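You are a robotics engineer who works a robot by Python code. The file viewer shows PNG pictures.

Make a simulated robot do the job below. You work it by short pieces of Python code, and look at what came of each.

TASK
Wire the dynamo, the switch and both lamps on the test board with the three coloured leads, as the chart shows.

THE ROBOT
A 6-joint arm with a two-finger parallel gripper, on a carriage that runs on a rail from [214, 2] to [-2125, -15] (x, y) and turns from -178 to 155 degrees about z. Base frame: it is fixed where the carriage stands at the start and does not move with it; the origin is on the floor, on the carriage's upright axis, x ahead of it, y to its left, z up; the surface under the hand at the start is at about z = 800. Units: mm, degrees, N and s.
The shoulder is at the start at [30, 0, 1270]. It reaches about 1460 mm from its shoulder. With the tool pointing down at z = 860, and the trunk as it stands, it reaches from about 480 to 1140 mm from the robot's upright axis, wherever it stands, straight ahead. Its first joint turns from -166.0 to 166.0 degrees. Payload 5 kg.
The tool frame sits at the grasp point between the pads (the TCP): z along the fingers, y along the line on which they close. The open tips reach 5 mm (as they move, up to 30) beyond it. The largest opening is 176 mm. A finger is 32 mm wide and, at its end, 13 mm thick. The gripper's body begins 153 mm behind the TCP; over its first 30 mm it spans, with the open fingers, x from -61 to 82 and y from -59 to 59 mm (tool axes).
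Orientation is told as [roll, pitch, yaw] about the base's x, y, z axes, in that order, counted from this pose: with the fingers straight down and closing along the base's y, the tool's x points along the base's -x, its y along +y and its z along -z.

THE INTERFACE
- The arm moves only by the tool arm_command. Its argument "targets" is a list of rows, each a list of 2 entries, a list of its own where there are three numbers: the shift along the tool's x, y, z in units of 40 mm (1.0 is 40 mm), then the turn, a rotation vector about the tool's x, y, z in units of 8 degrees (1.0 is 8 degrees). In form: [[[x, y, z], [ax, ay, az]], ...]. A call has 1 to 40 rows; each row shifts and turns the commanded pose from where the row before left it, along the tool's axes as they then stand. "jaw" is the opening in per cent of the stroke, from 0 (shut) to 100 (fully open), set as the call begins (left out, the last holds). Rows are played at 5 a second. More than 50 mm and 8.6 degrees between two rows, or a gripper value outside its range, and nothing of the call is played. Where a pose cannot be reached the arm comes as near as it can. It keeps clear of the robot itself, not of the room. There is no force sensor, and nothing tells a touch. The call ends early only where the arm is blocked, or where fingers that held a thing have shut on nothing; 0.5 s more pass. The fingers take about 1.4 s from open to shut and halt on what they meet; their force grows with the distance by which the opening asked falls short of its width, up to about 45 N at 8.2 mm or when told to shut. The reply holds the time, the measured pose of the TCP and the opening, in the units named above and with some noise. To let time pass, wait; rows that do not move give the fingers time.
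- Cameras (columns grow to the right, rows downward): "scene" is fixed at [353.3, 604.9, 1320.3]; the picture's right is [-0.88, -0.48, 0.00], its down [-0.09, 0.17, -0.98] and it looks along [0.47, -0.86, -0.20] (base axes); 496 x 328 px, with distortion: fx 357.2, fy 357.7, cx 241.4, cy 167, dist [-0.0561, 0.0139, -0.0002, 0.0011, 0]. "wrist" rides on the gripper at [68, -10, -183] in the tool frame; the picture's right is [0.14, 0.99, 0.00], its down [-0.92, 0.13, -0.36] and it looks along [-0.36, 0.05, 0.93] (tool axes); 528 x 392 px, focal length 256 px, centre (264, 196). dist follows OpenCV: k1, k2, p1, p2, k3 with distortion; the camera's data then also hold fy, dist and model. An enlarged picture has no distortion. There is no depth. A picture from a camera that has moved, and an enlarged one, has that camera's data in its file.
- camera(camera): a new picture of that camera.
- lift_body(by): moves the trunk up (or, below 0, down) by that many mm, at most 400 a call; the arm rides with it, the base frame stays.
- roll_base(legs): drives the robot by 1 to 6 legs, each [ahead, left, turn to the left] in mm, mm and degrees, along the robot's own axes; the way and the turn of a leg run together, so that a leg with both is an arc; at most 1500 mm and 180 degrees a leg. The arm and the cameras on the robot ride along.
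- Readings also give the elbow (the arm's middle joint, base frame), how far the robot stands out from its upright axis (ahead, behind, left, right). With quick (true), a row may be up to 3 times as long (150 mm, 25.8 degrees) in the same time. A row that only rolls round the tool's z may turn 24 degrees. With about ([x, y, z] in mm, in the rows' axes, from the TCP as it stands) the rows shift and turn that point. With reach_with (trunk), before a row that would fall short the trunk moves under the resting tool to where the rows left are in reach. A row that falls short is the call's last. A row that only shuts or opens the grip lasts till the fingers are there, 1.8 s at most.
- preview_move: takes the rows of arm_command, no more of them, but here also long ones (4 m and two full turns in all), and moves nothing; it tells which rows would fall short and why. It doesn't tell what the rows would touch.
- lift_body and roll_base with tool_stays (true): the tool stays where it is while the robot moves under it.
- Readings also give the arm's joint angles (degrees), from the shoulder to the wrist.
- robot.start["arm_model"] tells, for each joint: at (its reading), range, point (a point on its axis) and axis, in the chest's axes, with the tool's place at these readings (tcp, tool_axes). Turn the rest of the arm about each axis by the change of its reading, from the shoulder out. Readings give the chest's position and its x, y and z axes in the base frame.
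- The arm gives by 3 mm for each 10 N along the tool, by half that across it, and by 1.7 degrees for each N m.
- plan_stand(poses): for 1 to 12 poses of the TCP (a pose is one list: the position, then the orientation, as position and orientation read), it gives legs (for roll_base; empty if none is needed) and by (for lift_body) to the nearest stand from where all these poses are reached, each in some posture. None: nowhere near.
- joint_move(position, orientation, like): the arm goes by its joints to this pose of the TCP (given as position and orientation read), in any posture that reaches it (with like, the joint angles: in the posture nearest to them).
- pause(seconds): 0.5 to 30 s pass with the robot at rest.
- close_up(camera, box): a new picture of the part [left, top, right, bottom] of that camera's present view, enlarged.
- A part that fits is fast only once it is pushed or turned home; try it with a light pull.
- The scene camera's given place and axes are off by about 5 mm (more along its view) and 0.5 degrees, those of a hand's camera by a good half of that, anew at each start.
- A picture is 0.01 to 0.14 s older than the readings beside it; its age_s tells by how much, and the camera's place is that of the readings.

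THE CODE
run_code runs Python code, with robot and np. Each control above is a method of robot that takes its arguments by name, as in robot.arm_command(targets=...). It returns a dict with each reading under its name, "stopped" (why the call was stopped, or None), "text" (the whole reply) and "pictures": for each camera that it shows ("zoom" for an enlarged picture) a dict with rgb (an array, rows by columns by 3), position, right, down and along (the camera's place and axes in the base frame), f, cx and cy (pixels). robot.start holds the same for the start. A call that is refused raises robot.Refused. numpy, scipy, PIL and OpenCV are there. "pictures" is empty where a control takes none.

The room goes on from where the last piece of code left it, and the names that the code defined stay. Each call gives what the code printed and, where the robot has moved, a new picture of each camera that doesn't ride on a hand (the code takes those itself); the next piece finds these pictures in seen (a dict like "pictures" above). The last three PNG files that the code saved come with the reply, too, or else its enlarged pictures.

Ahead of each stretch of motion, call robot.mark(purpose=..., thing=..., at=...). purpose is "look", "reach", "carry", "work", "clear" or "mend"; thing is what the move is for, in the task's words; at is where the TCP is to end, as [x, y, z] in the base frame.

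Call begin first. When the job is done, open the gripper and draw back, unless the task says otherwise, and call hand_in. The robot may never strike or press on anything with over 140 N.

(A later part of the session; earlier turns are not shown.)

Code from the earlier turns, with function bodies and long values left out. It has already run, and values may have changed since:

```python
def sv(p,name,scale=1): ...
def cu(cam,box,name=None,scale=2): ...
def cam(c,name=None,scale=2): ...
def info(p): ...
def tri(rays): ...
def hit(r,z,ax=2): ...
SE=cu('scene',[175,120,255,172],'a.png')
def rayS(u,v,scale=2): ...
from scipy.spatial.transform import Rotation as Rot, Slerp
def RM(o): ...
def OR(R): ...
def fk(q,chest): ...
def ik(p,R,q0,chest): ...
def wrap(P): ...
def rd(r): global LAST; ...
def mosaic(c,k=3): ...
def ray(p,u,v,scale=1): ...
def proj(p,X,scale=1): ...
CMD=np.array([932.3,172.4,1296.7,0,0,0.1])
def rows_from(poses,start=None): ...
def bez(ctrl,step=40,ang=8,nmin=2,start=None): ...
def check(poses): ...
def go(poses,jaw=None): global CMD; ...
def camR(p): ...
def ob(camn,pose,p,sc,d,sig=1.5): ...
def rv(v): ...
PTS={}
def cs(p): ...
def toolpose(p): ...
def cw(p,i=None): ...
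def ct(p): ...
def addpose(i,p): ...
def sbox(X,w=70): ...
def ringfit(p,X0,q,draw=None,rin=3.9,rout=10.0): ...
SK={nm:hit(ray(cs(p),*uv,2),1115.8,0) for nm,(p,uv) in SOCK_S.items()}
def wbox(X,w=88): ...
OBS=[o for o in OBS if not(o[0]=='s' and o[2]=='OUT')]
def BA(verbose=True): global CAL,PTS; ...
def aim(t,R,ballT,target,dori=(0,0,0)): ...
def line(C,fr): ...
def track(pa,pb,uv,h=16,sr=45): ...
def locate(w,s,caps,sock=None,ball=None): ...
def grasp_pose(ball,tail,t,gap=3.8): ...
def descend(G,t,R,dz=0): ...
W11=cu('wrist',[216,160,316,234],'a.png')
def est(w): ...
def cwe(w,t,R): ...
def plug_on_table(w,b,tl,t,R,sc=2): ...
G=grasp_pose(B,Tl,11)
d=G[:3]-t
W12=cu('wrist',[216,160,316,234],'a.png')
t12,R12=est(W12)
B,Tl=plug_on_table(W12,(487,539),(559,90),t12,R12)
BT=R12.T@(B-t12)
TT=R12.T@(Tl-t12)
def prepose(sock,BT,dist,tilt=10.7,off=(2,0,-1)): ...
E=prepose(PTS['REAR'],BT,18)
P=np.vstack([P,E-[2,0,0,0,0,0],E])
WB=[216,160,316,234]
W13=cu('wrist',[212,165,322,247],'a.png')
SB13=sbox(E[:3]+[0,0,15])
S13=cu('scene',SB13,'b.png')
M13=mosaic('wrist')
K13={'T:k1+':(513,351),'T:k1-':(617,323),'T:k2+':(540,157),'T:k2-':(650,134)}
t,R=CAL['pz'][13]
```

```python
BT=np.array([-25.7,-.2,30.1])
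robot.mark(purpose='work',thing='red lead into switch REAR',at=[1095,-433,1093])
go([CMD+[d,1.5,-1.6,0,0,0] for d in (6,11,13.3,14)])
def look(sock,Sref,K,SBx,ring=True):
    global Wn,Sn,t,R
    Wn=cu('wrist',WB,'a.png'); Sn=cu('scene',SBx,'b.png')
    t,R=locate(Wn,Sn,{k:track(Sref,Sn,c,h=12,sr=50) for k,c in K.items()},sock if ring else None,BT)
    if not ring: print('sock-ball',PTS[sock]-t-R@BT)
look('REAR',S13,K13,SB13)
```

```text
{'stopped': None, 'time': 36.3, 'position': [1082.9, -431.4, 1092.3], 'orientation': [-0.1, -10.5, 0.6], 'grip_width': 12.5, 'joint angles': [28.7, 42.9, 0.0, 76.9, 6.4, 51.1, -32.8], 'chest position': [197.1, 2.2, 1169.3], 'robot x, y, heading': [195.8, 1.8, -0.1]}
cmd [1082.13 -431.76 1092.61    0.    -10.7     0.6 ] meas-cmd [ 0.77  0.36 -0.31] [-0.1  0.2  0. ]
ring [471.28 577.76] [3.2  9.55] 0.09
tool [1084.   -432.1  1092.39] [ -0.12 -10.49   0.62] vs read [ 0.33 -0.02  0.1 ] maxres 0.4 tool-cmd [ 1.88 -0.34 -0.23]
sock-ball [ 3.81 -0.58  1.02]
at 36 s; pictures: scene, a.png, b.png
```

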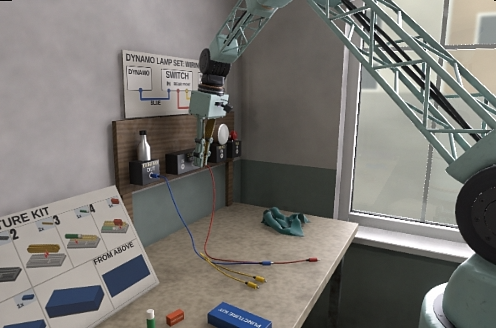

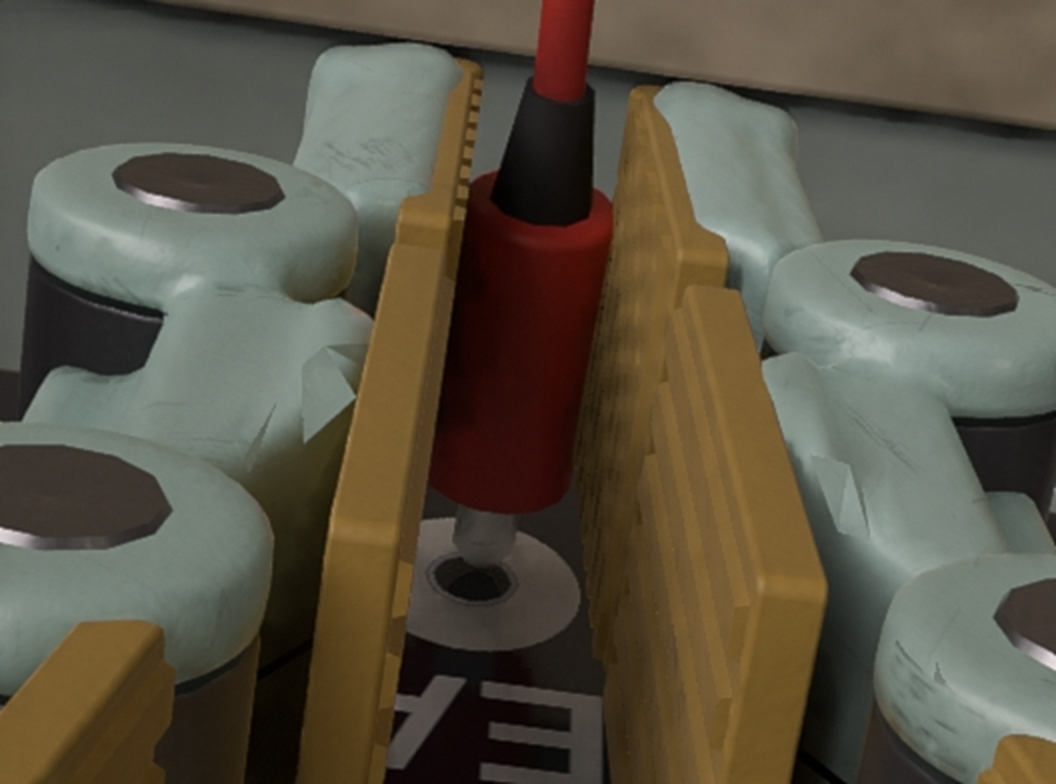

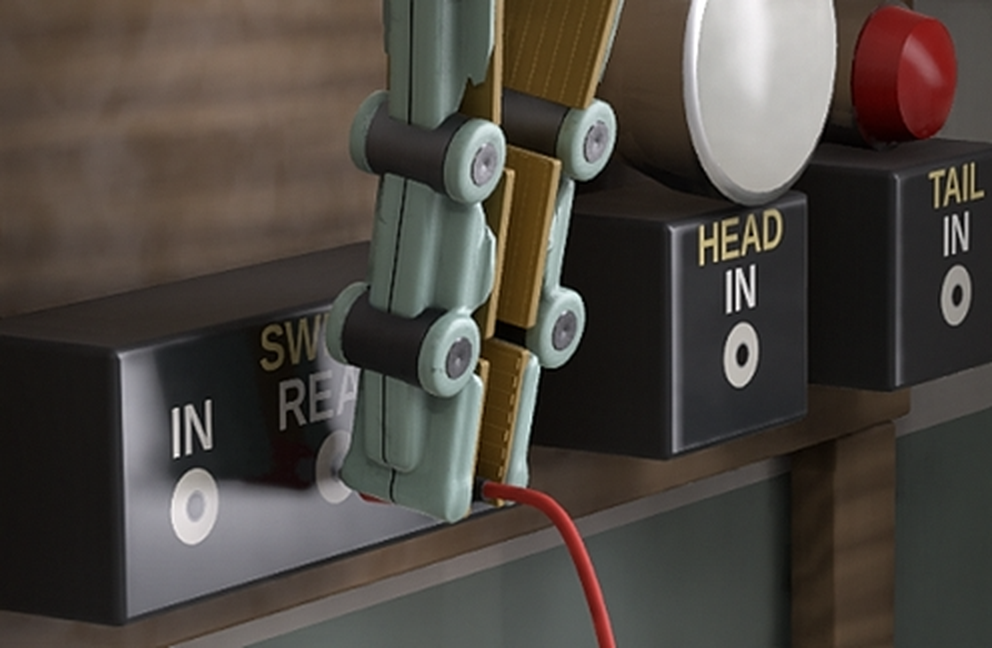

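```python
go([CMD+[d,-.4,1.0,0,0,0] for d in (.8,3,5.5)])
look('REAR',S13,K13,SB13);sv(Wn,'c.png',2)
e=PTS['REAR']-t-R@BT
if e[0]<0.5 and np.hypot(e[1],e[2]+.4)<.8:
    xs=t[0]+e[0]+6.9;D=xs+3.5-CMD[0];print('seat',xs,D)
    go([CMD+[D*f,0,0,0,0,0] for f in (.25,.5,.75,.92,1)])
    look('REAR',S13,K13,SB13,False)
```

```text
{'stopped': None, 'time': 37.2, 'position': [1086.7, -432.2, 1093.7], 'orientation': [-0.1, -10.4, 0.6], 'grip_width': 12.5, 'joint angles': [28.6, 43.3, 0.0, 75.9, 6.3, 51.8, -32.6], 'chest position': [198.0, 2.7, 1170.7], 'robot x, y, heading': [195.7, 1.8, -0.1]}
cmd [1087.63 -432.16 1093.61    0.    -10.7     0.6 ] meas-cmd [-0.93 -0.04  0.09] [-0.1  0.3  0. ]
ring [481.32 477.63] [4.83 9.38] 0.13
tool [1091.03 -432.22 1095.19] [  0.11 -11.27   0.81] vs read [ 3.25 -0.07  1.15] maxres 10.8 tool-cmd [ 3.4  -0.06  1.58]
sock-ball [-3.55 -0.69 -2.21]
at 37 s; pictures: scene, a.png, b.png, c.png
```

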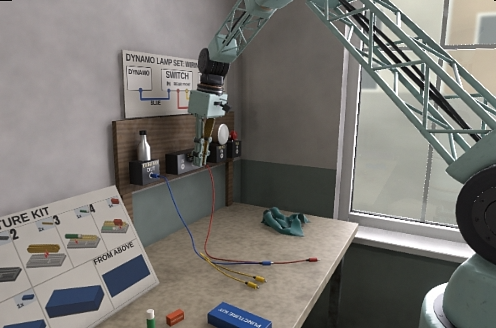

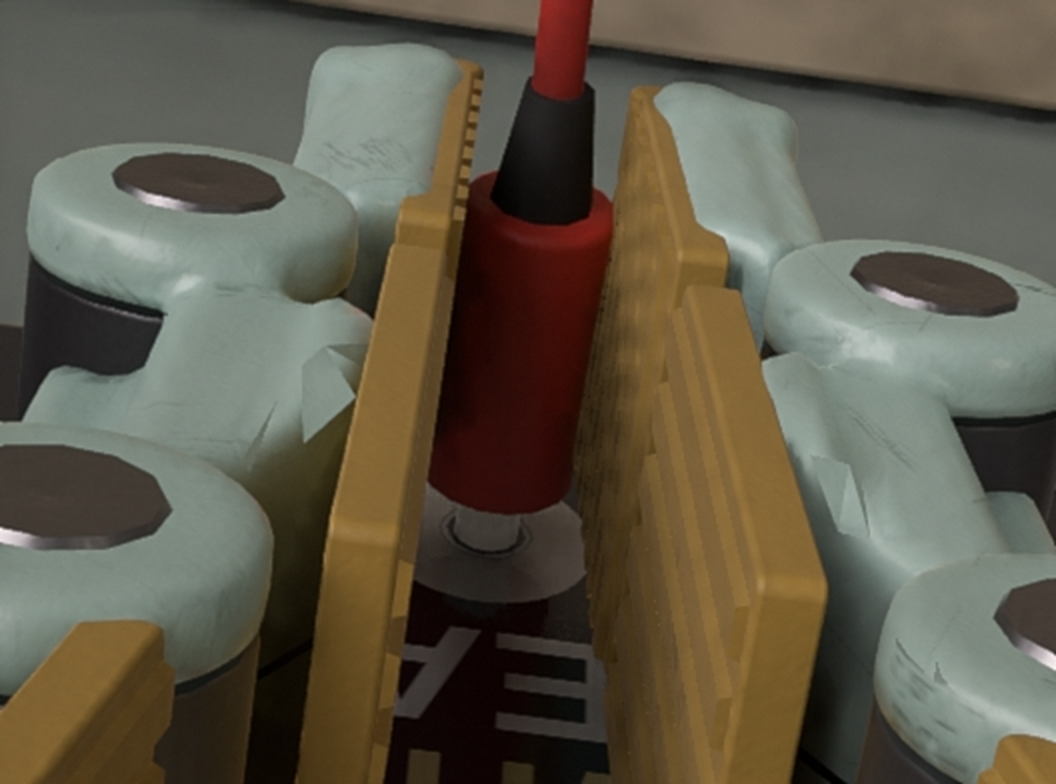

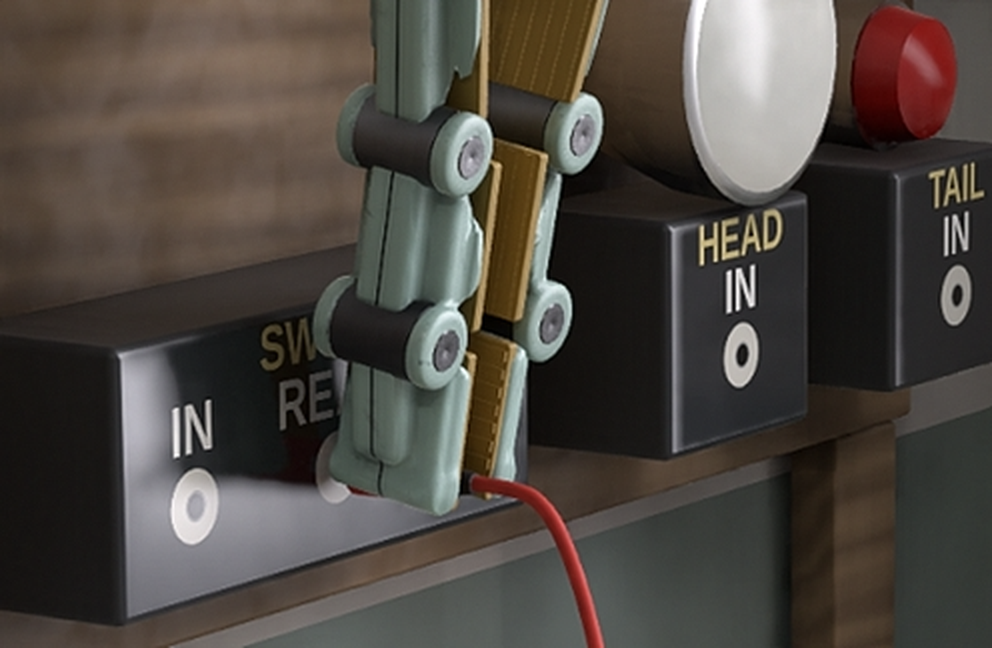

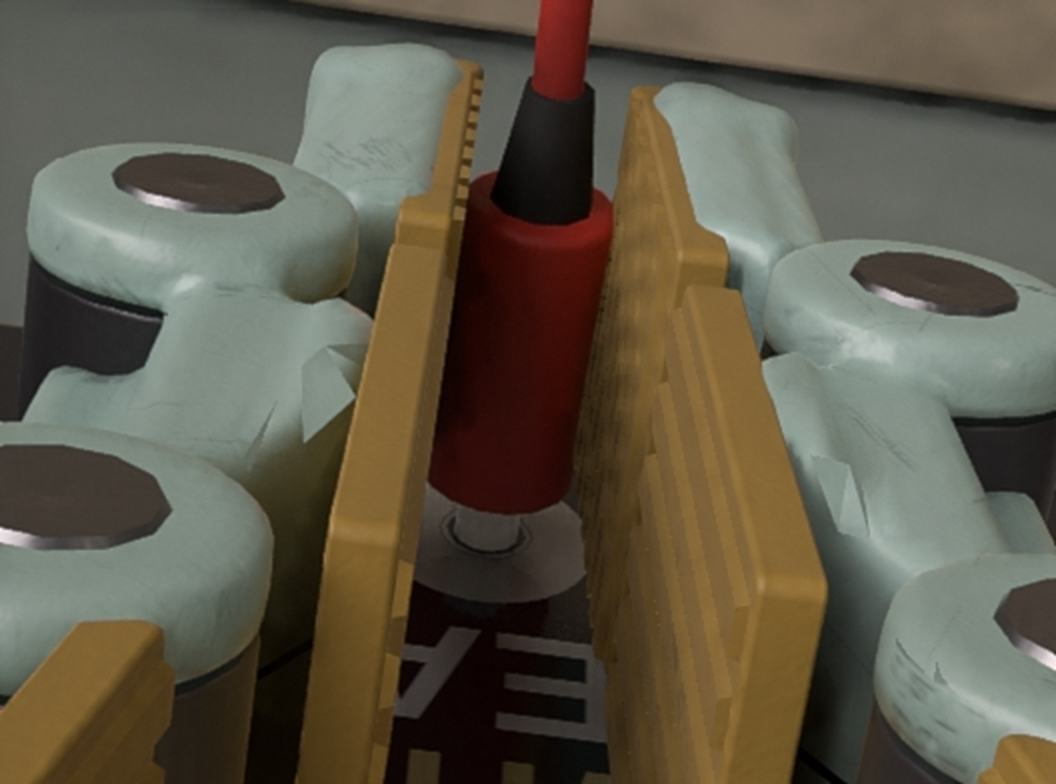

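```python
def press_pull(sock,Sref,K,SBx,over=3.7,pull=3.6):
    global Wp
    xs=PTS[sock][0]+6.9-(RM(CMD[3:])@BT)[0];D=xs+over-CMD[0];print('seat',xs,D)
    go([CMD+[D*f,0,0,0,0,0] for f in (.25,.5,.75,.92,1)])
    look(sock,Sref,K,SBx,False);Wp=Wn;sv(Wp,'c.png',2)
    if (PTS[sock]-t-R@BT)[0]<-5.8:
        go([CMD+[-(over+pull)*f,0,0,0,0,0] for f in (.5,.85,1)])
        look(sock,Sref,K,SBx,False)
        print('shift of face / plug px',np.array(track(Wp,Wn,(505,620),h=30,sr=20))-(505,620),np.array(track(Wp,Wn,(545,200),h=25,sr=20))-(545,200))
press_pull('REAR',S13,K13,SB13)
SL3=cu('scene',[180,215,345,324],'b.png')
```

```text
seat 1094.6287156008636 10.700073122912272
{'stopped': None, 'time': 38.4, 'position': [1094.7, -432.5, 1093.4], 'orientation': [-0.1, -9.9, 0.6], 'grip_width': 12.5, 'joint angles': [28.3, 44.2, 0.0, 73.9, 5.8, 53.4, -31.9], 'chest position': [197.5, 2.8, 1170.7], 'robot x, y, heading': [195.7, 1.8, -0.1]}
cmd [1098.33 -432.16 1093.61    0.    -10.7     0.6 ] meas-cmd [-3.63 -0.34 -0.21] [-0.1  0.8  0. ]
tool [1095.09 -432.32 1094.02] [-0.09 -9.8   0.67] vs read [ 0.08  0.04 -0.15] maxres 0.5 tool-cmd [-3.24 -0.16  0.41]
sock-ball [-6.97 -0.4  -0.24]
{'stopped': None, 'time': 39.2, 'position': [1094.3, -432.4, 1092.9], 'orientation': [-0.2, -10.8, 0.6], 'grip_width': 12.5, 'joint angles': [28.5, 43.6, 0.0, 75.4, 6.4, 51.6, -32.5], 'chest position': [197.2, 2.5, 1170.2], 'robot x, y, heading': [196.0, 1.8, -0.1]}
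cmd [1091.03 -432.16 1093.61    0.    -10.7     0.6 ] meas-cmd [ 3.27 -0.24 -0.71] [-0.2 -0.1  0. ]
tool [1094.65 -432.48 1093.43] [ -0.2  -10.94   0.66] vs read [-0.32 -0.29  0.1 ] maxres 0.5 tool-cmd [ 3.62 -0.32 -0.19]
sock-ball [-7.03 -0.18 -0.26]
shift of face / plug px [-1.52  5.6 ] [-0.04 -0.  ]
at 39 s; pictures: scene, c.png, a.png, b.png
```

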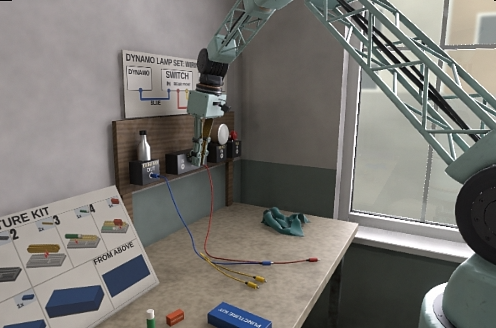

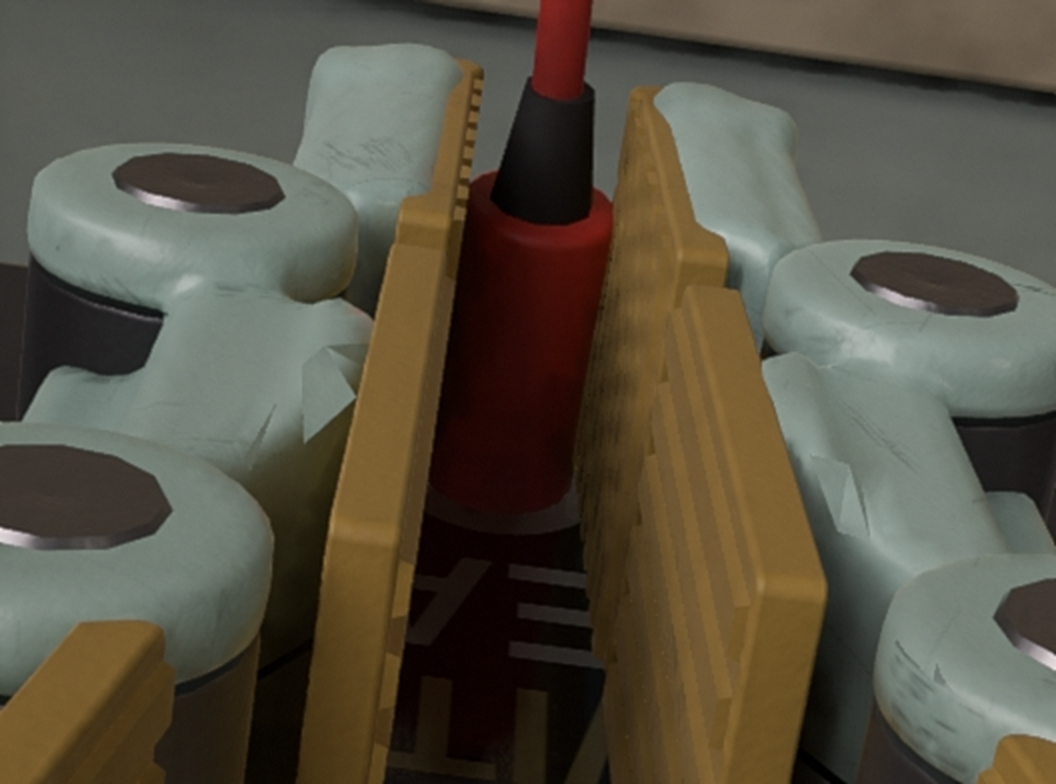

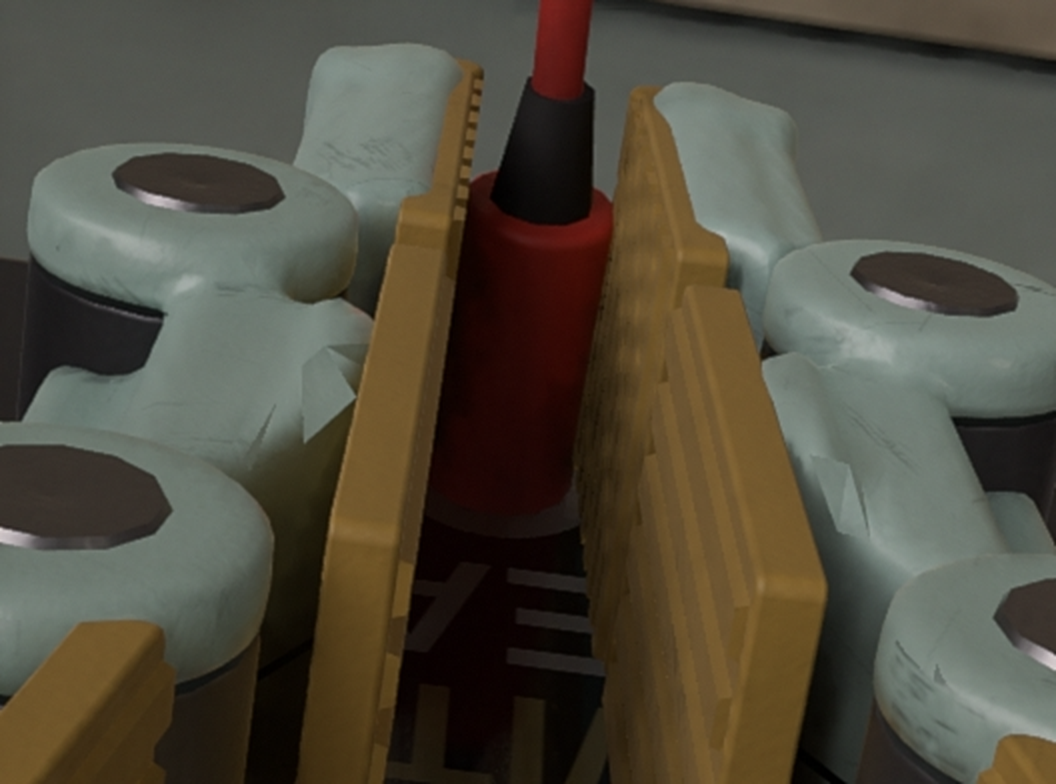

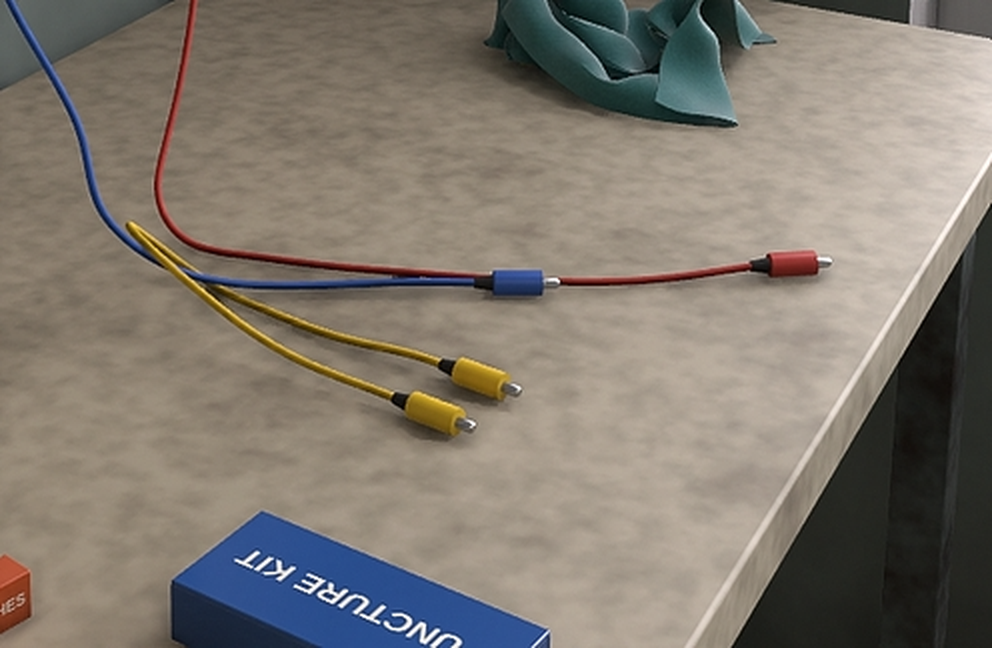

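```python
S14=cu('scene',[265,232,335,278],'a.png')
o=[o for o in OBS if o[2]=='TAIL'][0];d=CAL['RS']@np.array([o[3],o[4],1]);SK['TAIL']=hit((CAL['PS'],d),1120.7,0);print(SK['TAIL'])
o=[o for o in OBS if o[2]=='FRONT'][0];d=CAL['RS']@np.array([o[3],o[4],1]);SK['FRONT']=hit((CAL['PS'],d),1118.9,0);print(SK['FRONT'])
def ins_ori(tilt,roll,yaw=.5): return OR(rv([0,0,yaw])@rv([roll,0,0])@RM([0,-tilt,0]))
for s,tl,ro in (('TAIL',11,0),('TAIL',11,-8),('TAIL',11,-12),('TAIL',12,-12),('TAIL',12,-16),('HEAD',14,0),('HEAD',13,0)):
    o=ins_ori(tl,ro);p=SK[s]+[10,0,0]-RM(o)@BT
    print(s,tl,ro,o,p,*ik(p,RM(o),[40,55,0,50,5,60,-40],np.array(LAST['chest position'])))
```

```text
[1120.7  -761.62 1068.39]
[1118.9  -492.62 1068.63]
TAIL 11 0 [ -0.  -11.    0.5] [1099.73 -761.69 1093.04] [ 43.4   73.36   0.     9.42   7.62  87.62 -43.46] 11.474863578035741
TAIL 11 -8 [ -8.15 -10.89   2.05] [1099.7  -758.26 1092.77] [ 41.52  64.92   0.    29.13   1.58  72.47 -43.09] 1.709542991334936e-12
TAIL 11 -12 [-12.22 -10.76   2.81] [1099.68 -756.57 1092.46] [ 40.56  61.45   0.    37.51  -1.81  64.9  -41.68] 3.609126420590595e-11
TAIL 12 -12 [-12.26 -11.73   3.03] [1099.26 -756.69 1091.92] [ 40.79  60.68   0.    39.44  -1.    62.99 -42.23] 2.5199167089897045e-12
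TAIL 12 -16 [-16.34 -11.53   3.85] [1099.25 -755.06 1091.5 ] [ 39.81  58.31   0.    45.48  -4.87  56.8  -40.03] 9.088799199678949e-13
HEAD 14 0 [  0.  -14.    0.5] [1098.08 -632.51 1091.66] [ 38.82  54.07   0.    53.63  10.02  61.75 -43.25] 5.280107400145069e-13
HEAD 13 0 [  0.  -13.    0.5] [1098.49 -632.51 1092.22] [ 38.6   54.6    0.    52.22   9.14  63.31 -42.5 ] 3.4201578624143317e-13
at 39 s; pictures: a.png
```

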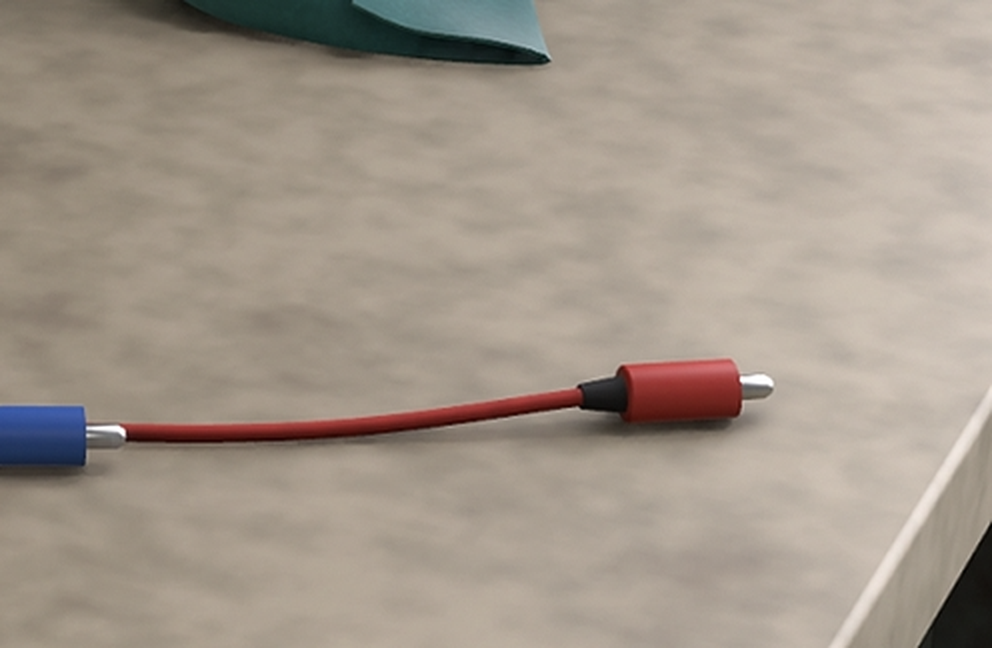

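```python
B=hit(ray(cs(S14),762,385,2),805.8);Tl=hit(ray(cs(S14),582,397,2),805.6);print(B,Tl)
G=grasp_pose(B,Tl,11);print(G)
def release_and_go(G,thing_old,thing_new,via,hover=35,jaw=16):
    robot.mark(purpose='clear',thing=thing_old,at=(CMD[:3]+[-10,0,24]).tolist())
    go([CMD+[2.4,0,0,0,0,0]],jaw=jaw)
    cu('wrist',WB,'c.png')
    H=G-np.array([1.5,-.3,1,.05,0,-.1])+[0,0,hover,0,0,0]
    up=-RM(CMD[3:])[:,2]
    A=CMD+np.r_[up*10,0,0,0];Bq=CMD+np.r_[up*24+[-6,0,0],0,0,0]
    P=np.vstack([A,Bq,bez([Bq+[-25,0,35,0,0,0]]+via+[H+[0,0,110,0,0,0],H],start=Bq)])
    check(P)
    pv=robot.preview_move(targets=rows_from(P));print(pv['text'])
    if 'every row' not in pv['text']: return P
    robot.mark(purpose='reach',thing=thing_new,at=G[:3].tolist())
    go(P)
release_and_go(G,'red lead','red lead',[[860,-432,1120,0,-11,-60]])
W15=cu('wrist',[216,140,316,214],'a.png');t,R=est(W15)
```

```text
[ 638.91 -445.13  805.8 ] [ 672.86 -419.    805.6 ]
[ 663.8  -425.97  830.56    0.    -11.   -142.41]
{'stopped': None, 'time': 40.2, 'position': [1093.1, -433.8, 1092.8], 'orientation': [-0.2, -10.9, 0.6], 'grip_width': 28.6, 'joint angles': [28.5, 43.7, 0.0, 75.4, 6.6, 51.5, -32.7], 'chest position': [196.8, 2.5, 1170.2], 'robot x, y, heading': [195.7, 1.8, -0.1]}
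cmd [1093.43 -432.16 1093.61    0.    -10.7     0.6 ] meas-cmd [-0.33 -1.64 -0.81] [-0.2 -0.2  0. ]
n 23 min [ 28.47  29.34   0.    74.98 -31.75  20.61 -32.82   0.  ] max [ 38.73  43.18   0.   124.31   6.52  53.19 133.92   0.  ] end [ 38.73  40.61   0.   124.31 -31.75  20.61 133.92   0.  ]
every row is in reach
{'stopped': None, 'time': 45.3, 'position': [662.7, -425.9, 866.4], 'orientation': [-0.1, -11.0, -142.2], 'grip_width': 28.6, 'joint angles': [38.9, 40.5, 0.0, 124.2, -31.3, 20.9, 133.4], 'chest position': [196.7, 2.7, 1170.2], 'robot x, y, heading': [195.7, 1.8, -0.1]}
cmd [ 662.3  -425.67  864.56   -0.05  -11.   -142.31] meas-cmd [ 0.4  -0.23  1.84] [-0.05  0.    0.11]
at 45 s; pictures: scene, c.png, a.png
```

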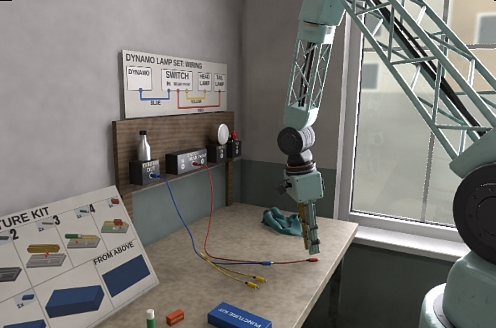

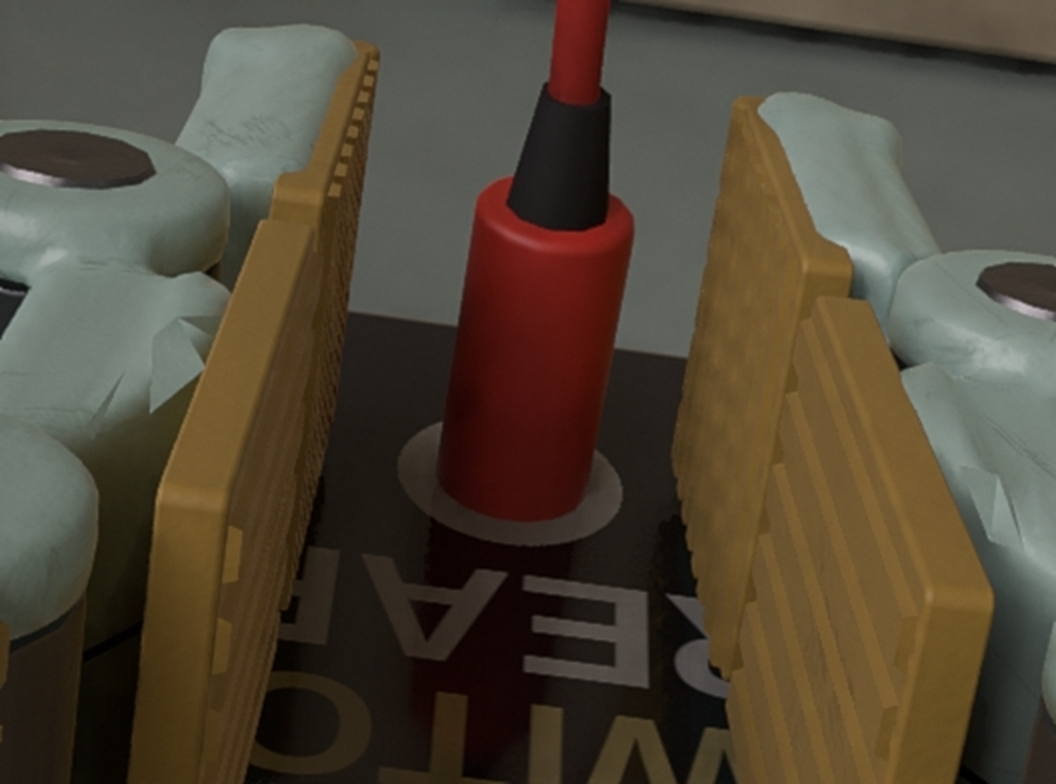

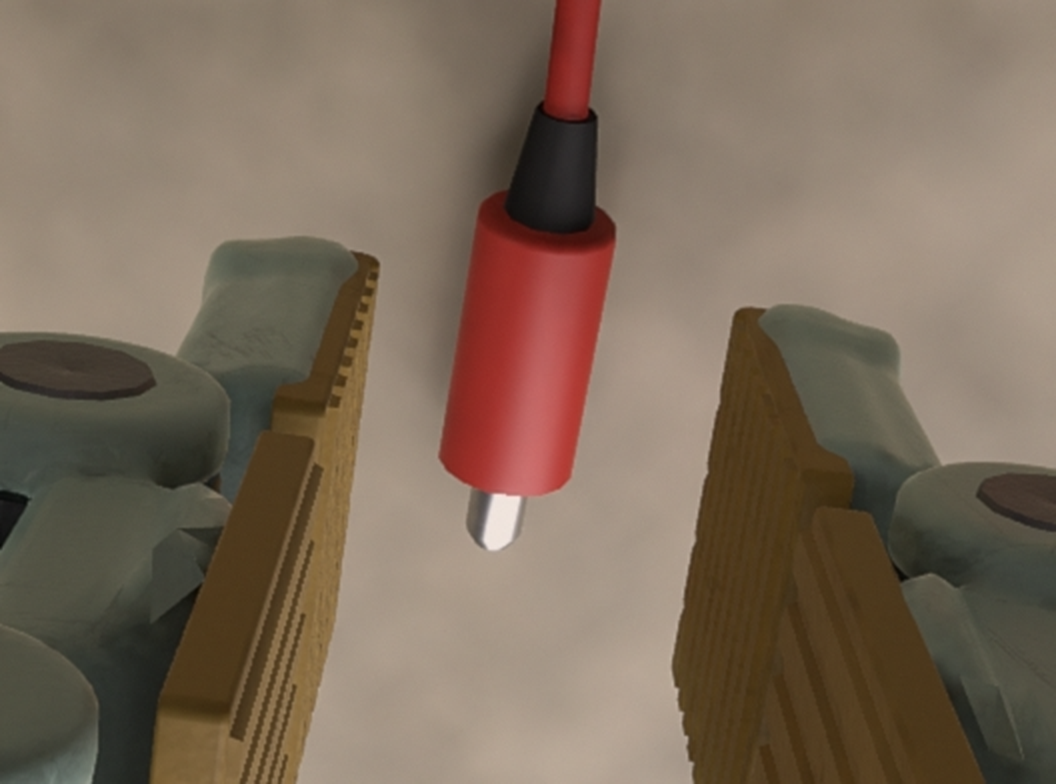

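```python
B,Tl=plug_on_table(W15,(495,524),(568,112),t,R);G=grasp_pose(B,Tl,11);print(G,t)
P=np.array(descend(G,t,R,.2))+[-1,.5,0,0,0,0]
go(P)
W16=cu('wrist',WB,'a.png');t,R=est(W16);print(t)
```

```text
plug [ 638.81 -444.04  805.8 ] [ 673.08 -418.5   805.6 ] len 42.743433385711505
[ 663.95 -425.3   830.56    0.    -11.   -143.3 ] [ 662.88 -426.52  865.96]
{'stopped': None, 'time': 46.4, 'position': [664.6, -422.9, 832.0], 'orientation': [-0.1, -11.0, -143.2], 'grip_width': 28.6, 'joint angles': [38.6, 43.7, 0.0, 124.1, -35.7, 18.5, 139.3], 'chest position': [196.7, 2.6, 1170.2], 'robot x, y, heading': [195.7, 1.8, -0.1]}
cmd [ 662.37 -423.95  829.35   -0.05  -11.   -143.33] meas-cmd [2.23 1.05 2.65] [-0.05  0.    0.13]
[ 664.39 -423.94  832.4 ]
at 46 s; pictures: scene, a.png
```

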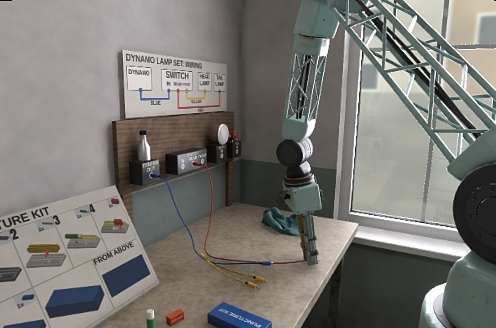

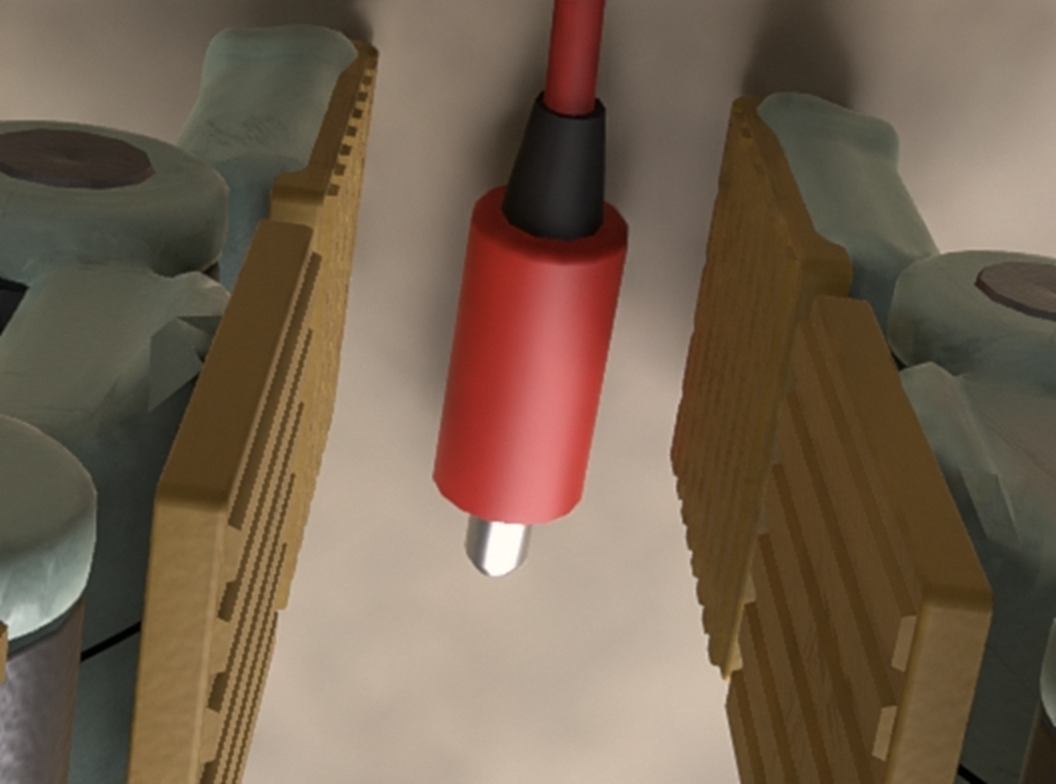

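```python
B,Tl=plug_on_table(W16,(497,546),(571,104),t,R);G=grasp_pose(B,Tl,11);d=G[:3]-t;print(d)
go([CMD+np.r_[d[:2]*.7,d[2]*.6,0,0,0]],jaw=0)
W17=cu('wrist',WB,'a.png');t17,R17=est(W17);print(t17); S17=cu('scene',[265,232,335,278],'b.png')
```

```text
plug [ 638.38 -444.64  805.8 ] [ 672.82 -418.98  805.6 ] len 42.95380183854176
[-0.78 -1.9  -1.84]
{'stopped': None, 'time': 47.1, 'position': [664.5, -424.5, 830.2], 'orientation': [0.0, -10.9, -143.2], 'grip_width': 12.8, 'joint angles': [38.7, 43.7, 0.0, 124.2, -36.0, 18.2, 139.5], 'chest position': [196.8, 2.6, 1170.2], 'robot x, y, heading': [195.8, 1.8, -0.1]}
cmd [ 661.83 -425.28  828.24   -0.05  -11.   -143.33] meas-cmd [2.67 0.78 1.96] [0.05 0.1  0.13]
[ 663.96 -425.26  830.66]
at 47 s; pictures: scene, a.png, b.png
```

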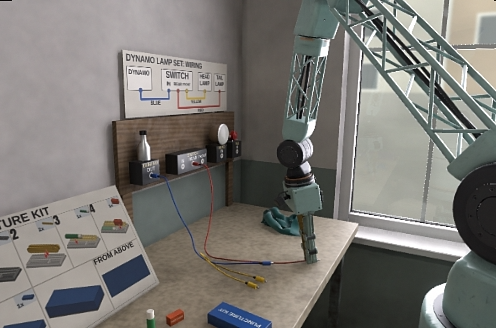

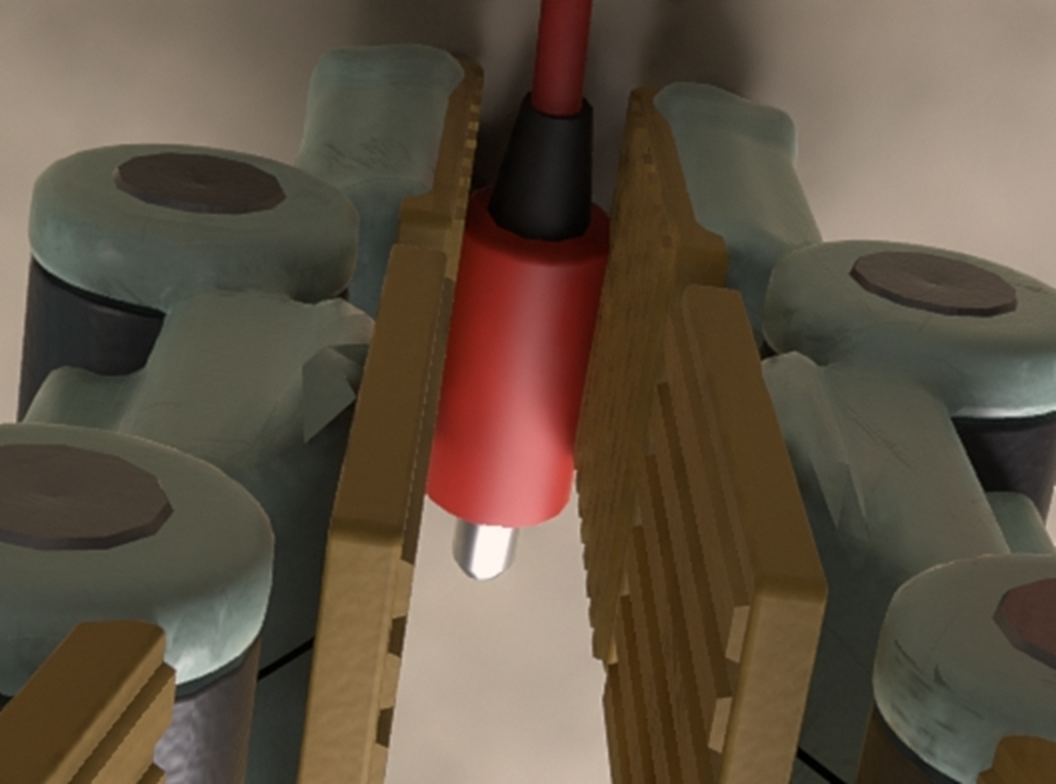

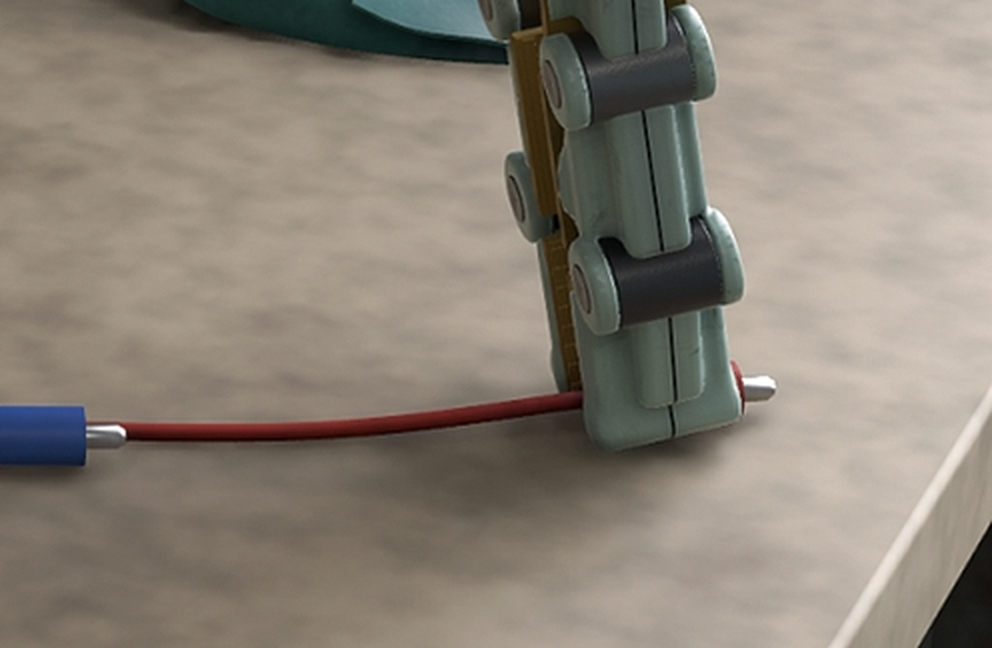

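```python
B,Tl=plug_on_table(W17,(483,550),(559,105),t17,R17);BT=R17.T@(B-t17);TT=R17.T@(Tl-t17);print(BT,TT)
def prepose(sock,BT,dist,tilt=10.8,roll=0,off=(1,-.3,0)):
    o=ins_ori(tilt,roll);return np.r_[np.array(sock)-[dist,0,0]-RM(o)@BT-off,o]
E=prepose(SK['TAIL'],BT,19,roll=-12);print(E)
P=bez([CMD+[0,0,160,0,0,0],[900,-450,1130,0,-11,-60],E-[130,-10,-5,0,0,0],E-[8,0,0,0,0,0]])
P=np.vstack([P,E-[2,0,0,0,0,0],E]);check(P);print(P[::3])
pv=robot.preview_move(targets=rows_from(P));print(pv['text'])
if 'every row' in pv['text']:
    robot.mark(purpose='carry',thing='red lead',at=E[:3].tolist())
    go(P)
    W18=cu('wrist',[212,165,322,247],'a.png'); SB18=sbox(E[:3]+[0,0,15]); S18=cu('scene',SB18,'b.png'); M18=mosaic('wrist');sv(M18,'c.png')
```

```text
plug [ 637.81 -444.6   805.8 ] [ 672.34 -419.14  805.6 ] len 42.90984824045702
[-27.22  -0.18  30.58] [14.95  0.11 22.64]
[1068.19 -756.24 1092.75  -12.21  -10.56    2.77]
n 24 min [ 36.32  32.27   0.    45.83 -33.9   19.34 -42.91   0.  ] max [ 42.66  57.71   0.   124.22  -1.59  60.44 136.89   0.  ] end [ 41.62  57.71   0.    45.83  -1.7   60.44 -42.62   0.  ]
[[ 662.93 -425.42  846.2    -0.05  -11.   -142.94]
 [ 705.3  -437.5   946.31   -0.36  -10.99 -126.88]
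 [ 763.45 -467.64 1009.74   -1.36  -10.95 -102.9 ]
 [ 817.73 -509.25 1049.88   -2.86  -10.9   -78.95]
 [ 869.76 -562.11 1076.63   -4.84  -10.83  -55.03]
 [ 922.31 -627.49 1092.59   -7.35  -10.74  -31.17]
 [ 986.09 -709.32 1097.24  -10.51  -10.62   -7.43]
 [1060.19 -756.24 1092.75  -12.21  -10.56    2.77]]
every row is in reach
{'stopped': None, 'time': 52.4, 'position': [1067.6, -756.6, 1092.7], 'orientation': [-12.4, -10.5, 2.8], 'grip_width': 12.8, 'joint angles': [41.7, 57.7, 0.0, 45.7, -1.8, 60.6, -42.6], 'chest position': [196.7, 2.5, 1170.2], 'robot x, y, heading': [195.8, 1.8, -0.1]}
cmd [1068.19 -756.24 1092.75  -12.21  -10.56    2.77] meas-cmd [-0.59 -0.36 -0.05] [-0.19  0.06  0.03]
at 53 s; pictures: scene, a.png, b.png, c.png
```

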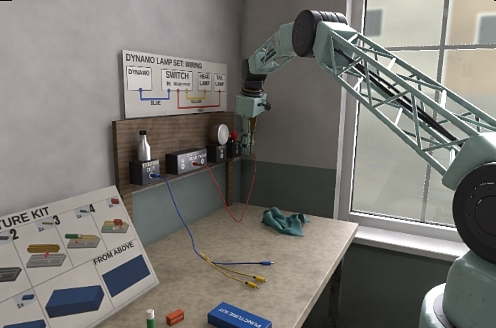

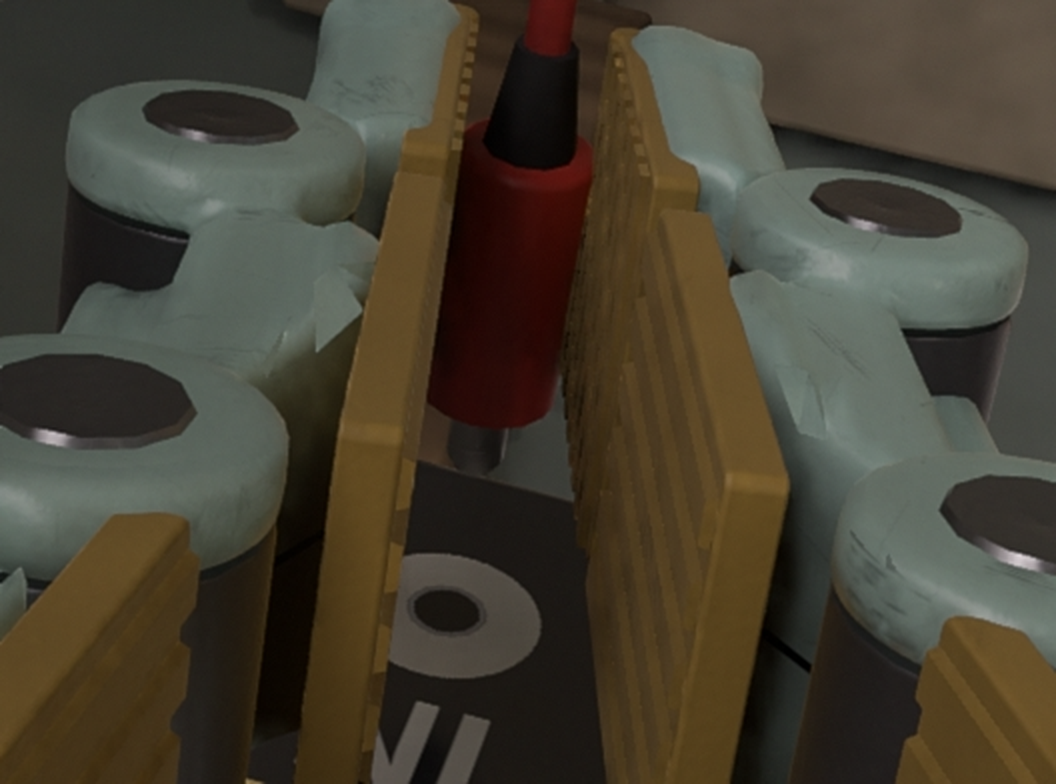

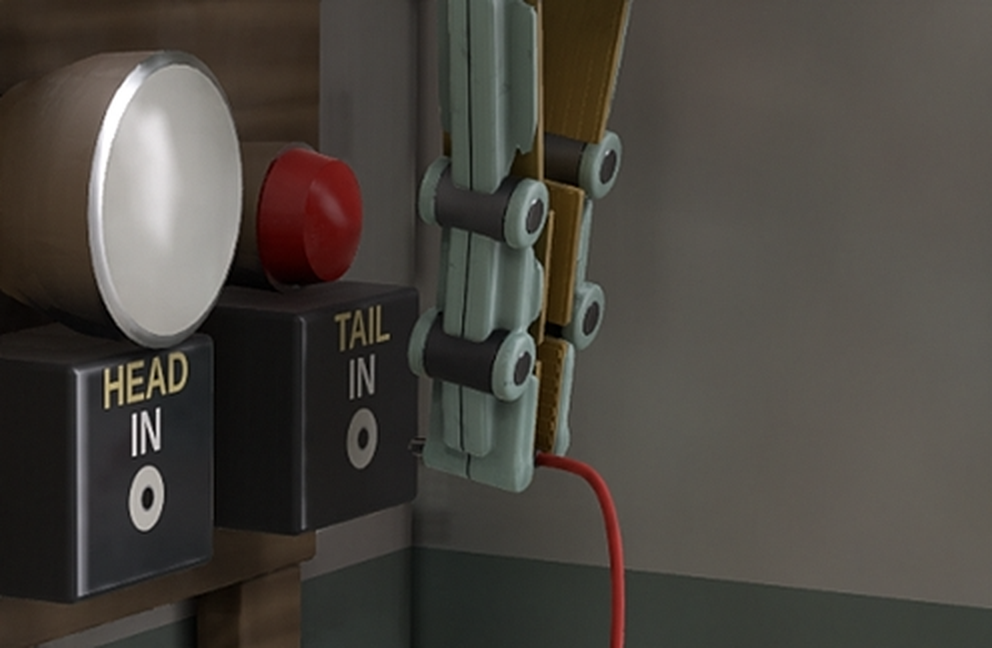

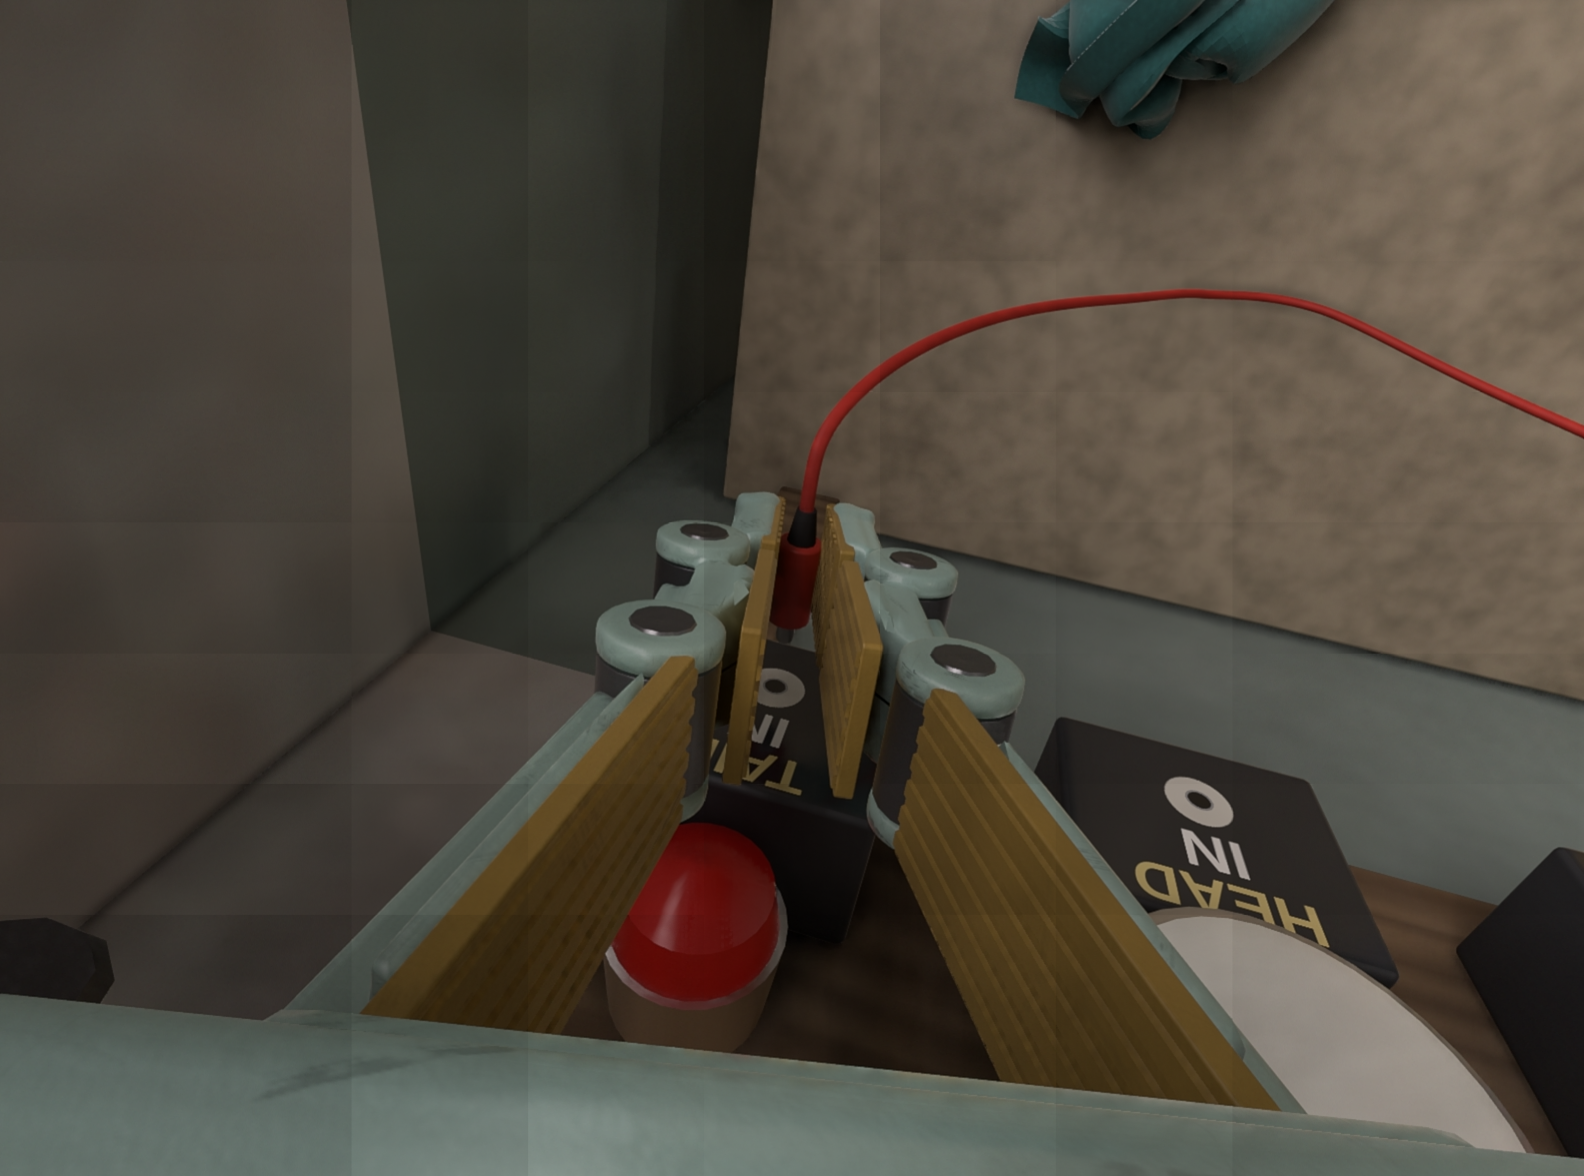

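```python
addpose(18,W18)
K18={'T:k1+':(523,368),'T:k1-':(591,318),'T:k2+':(535,215),'T:k2-':(608,166)}
ob('s',18,S18,2,{**K18,'T:r2t':(537,459),'T:r2b':(419,448)})
ob('w',18,W18,2,{'T:r2t':(549,47),'T:r2b':(475,449)},2)
for nm in('TAIL','HEAD'):
    p=cu('wrist',wbox(SK[nm]));uv,rr,e=ringfit(p,SK[nm],cw(p),rin=3.2,rout=9.4);print('w',nm,uv,rr,e);ob('w',18,p,1,{nm:uv},.5)
BA(['OUT','IN','REAR','HEAD','TAIL','T:r2t','T:r2b','T:b2b'])
t,R=CAL['pz'][18];print(t,OR(R),'sock-ball',PTS['TAIL']-t-R@BT,PTS['TAIL']-t-R@PTS['T:r2b'], proj(ct(W18),BT,2),R@(PTS['T:r2b']-PTS['T:r2t']))
```

```text
pose 18 [ 1.37 -0.58 -0.95] [ 0.09  0.09 -0.03]
w TAIL [260.84 196.3 ] [3.23 9.22] 0.07696780306137962
w HEAD [261.15 194.5 ] [3.21 9.55] 0.13672695448987593
rms 0.4786990963518723 cal [ 3.7  -6.91  1.08  0.01  0.78  0.23  1.24 -0.75  1.34  0.37 -0.04 -0.09
 15.69  4.22 29.38] 
sd [0.99 0.83 1.08 0.04 0.05 0.05 0.33 0.31 0.69 0.06 0.07 0.06 0.16 0.68
 0.73]
 big ('s', 18, 'T:r2b') [-1.93 -1.21]
HEAD [1119.73 -632.65 1068.56] [0.46 0.45 0.81]
IN [1117.88 -372.57 1068.65] [0.41 0.39 0.79]
OUT [1116.85 -212.55 1068.84] [0.34 0.32 0.77]
REAR [1118.53 -432.79 1068.53] [0.37 0.38 0.76]
T:b2b [-24.46  -0.2   29.85] [0.3  0.23 0.82]
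T:r2b [-27.28  -0.48  30.97] [0.36 0.23 0.92]
T:r2t [14.8   0.34 22.97] [0.28 0.22 0.91]
TAIL [1120.57 -762.21 1068.29] [0.54 0.5  0.86]
lastpose corr [ 0.19  0.17 -0.    0.01  0.01 -0.01]
[1068.47 -756.72 1092.22] [-12.34 -10.45   2.77] sock-ball [19.63 -0.35  0.48] [19.5   0.02  0.77] [478.   448.64] [42.84 -0.43  0.12]
at 53 s; pictures: 278_zoom.png, 280_zoom.png
```

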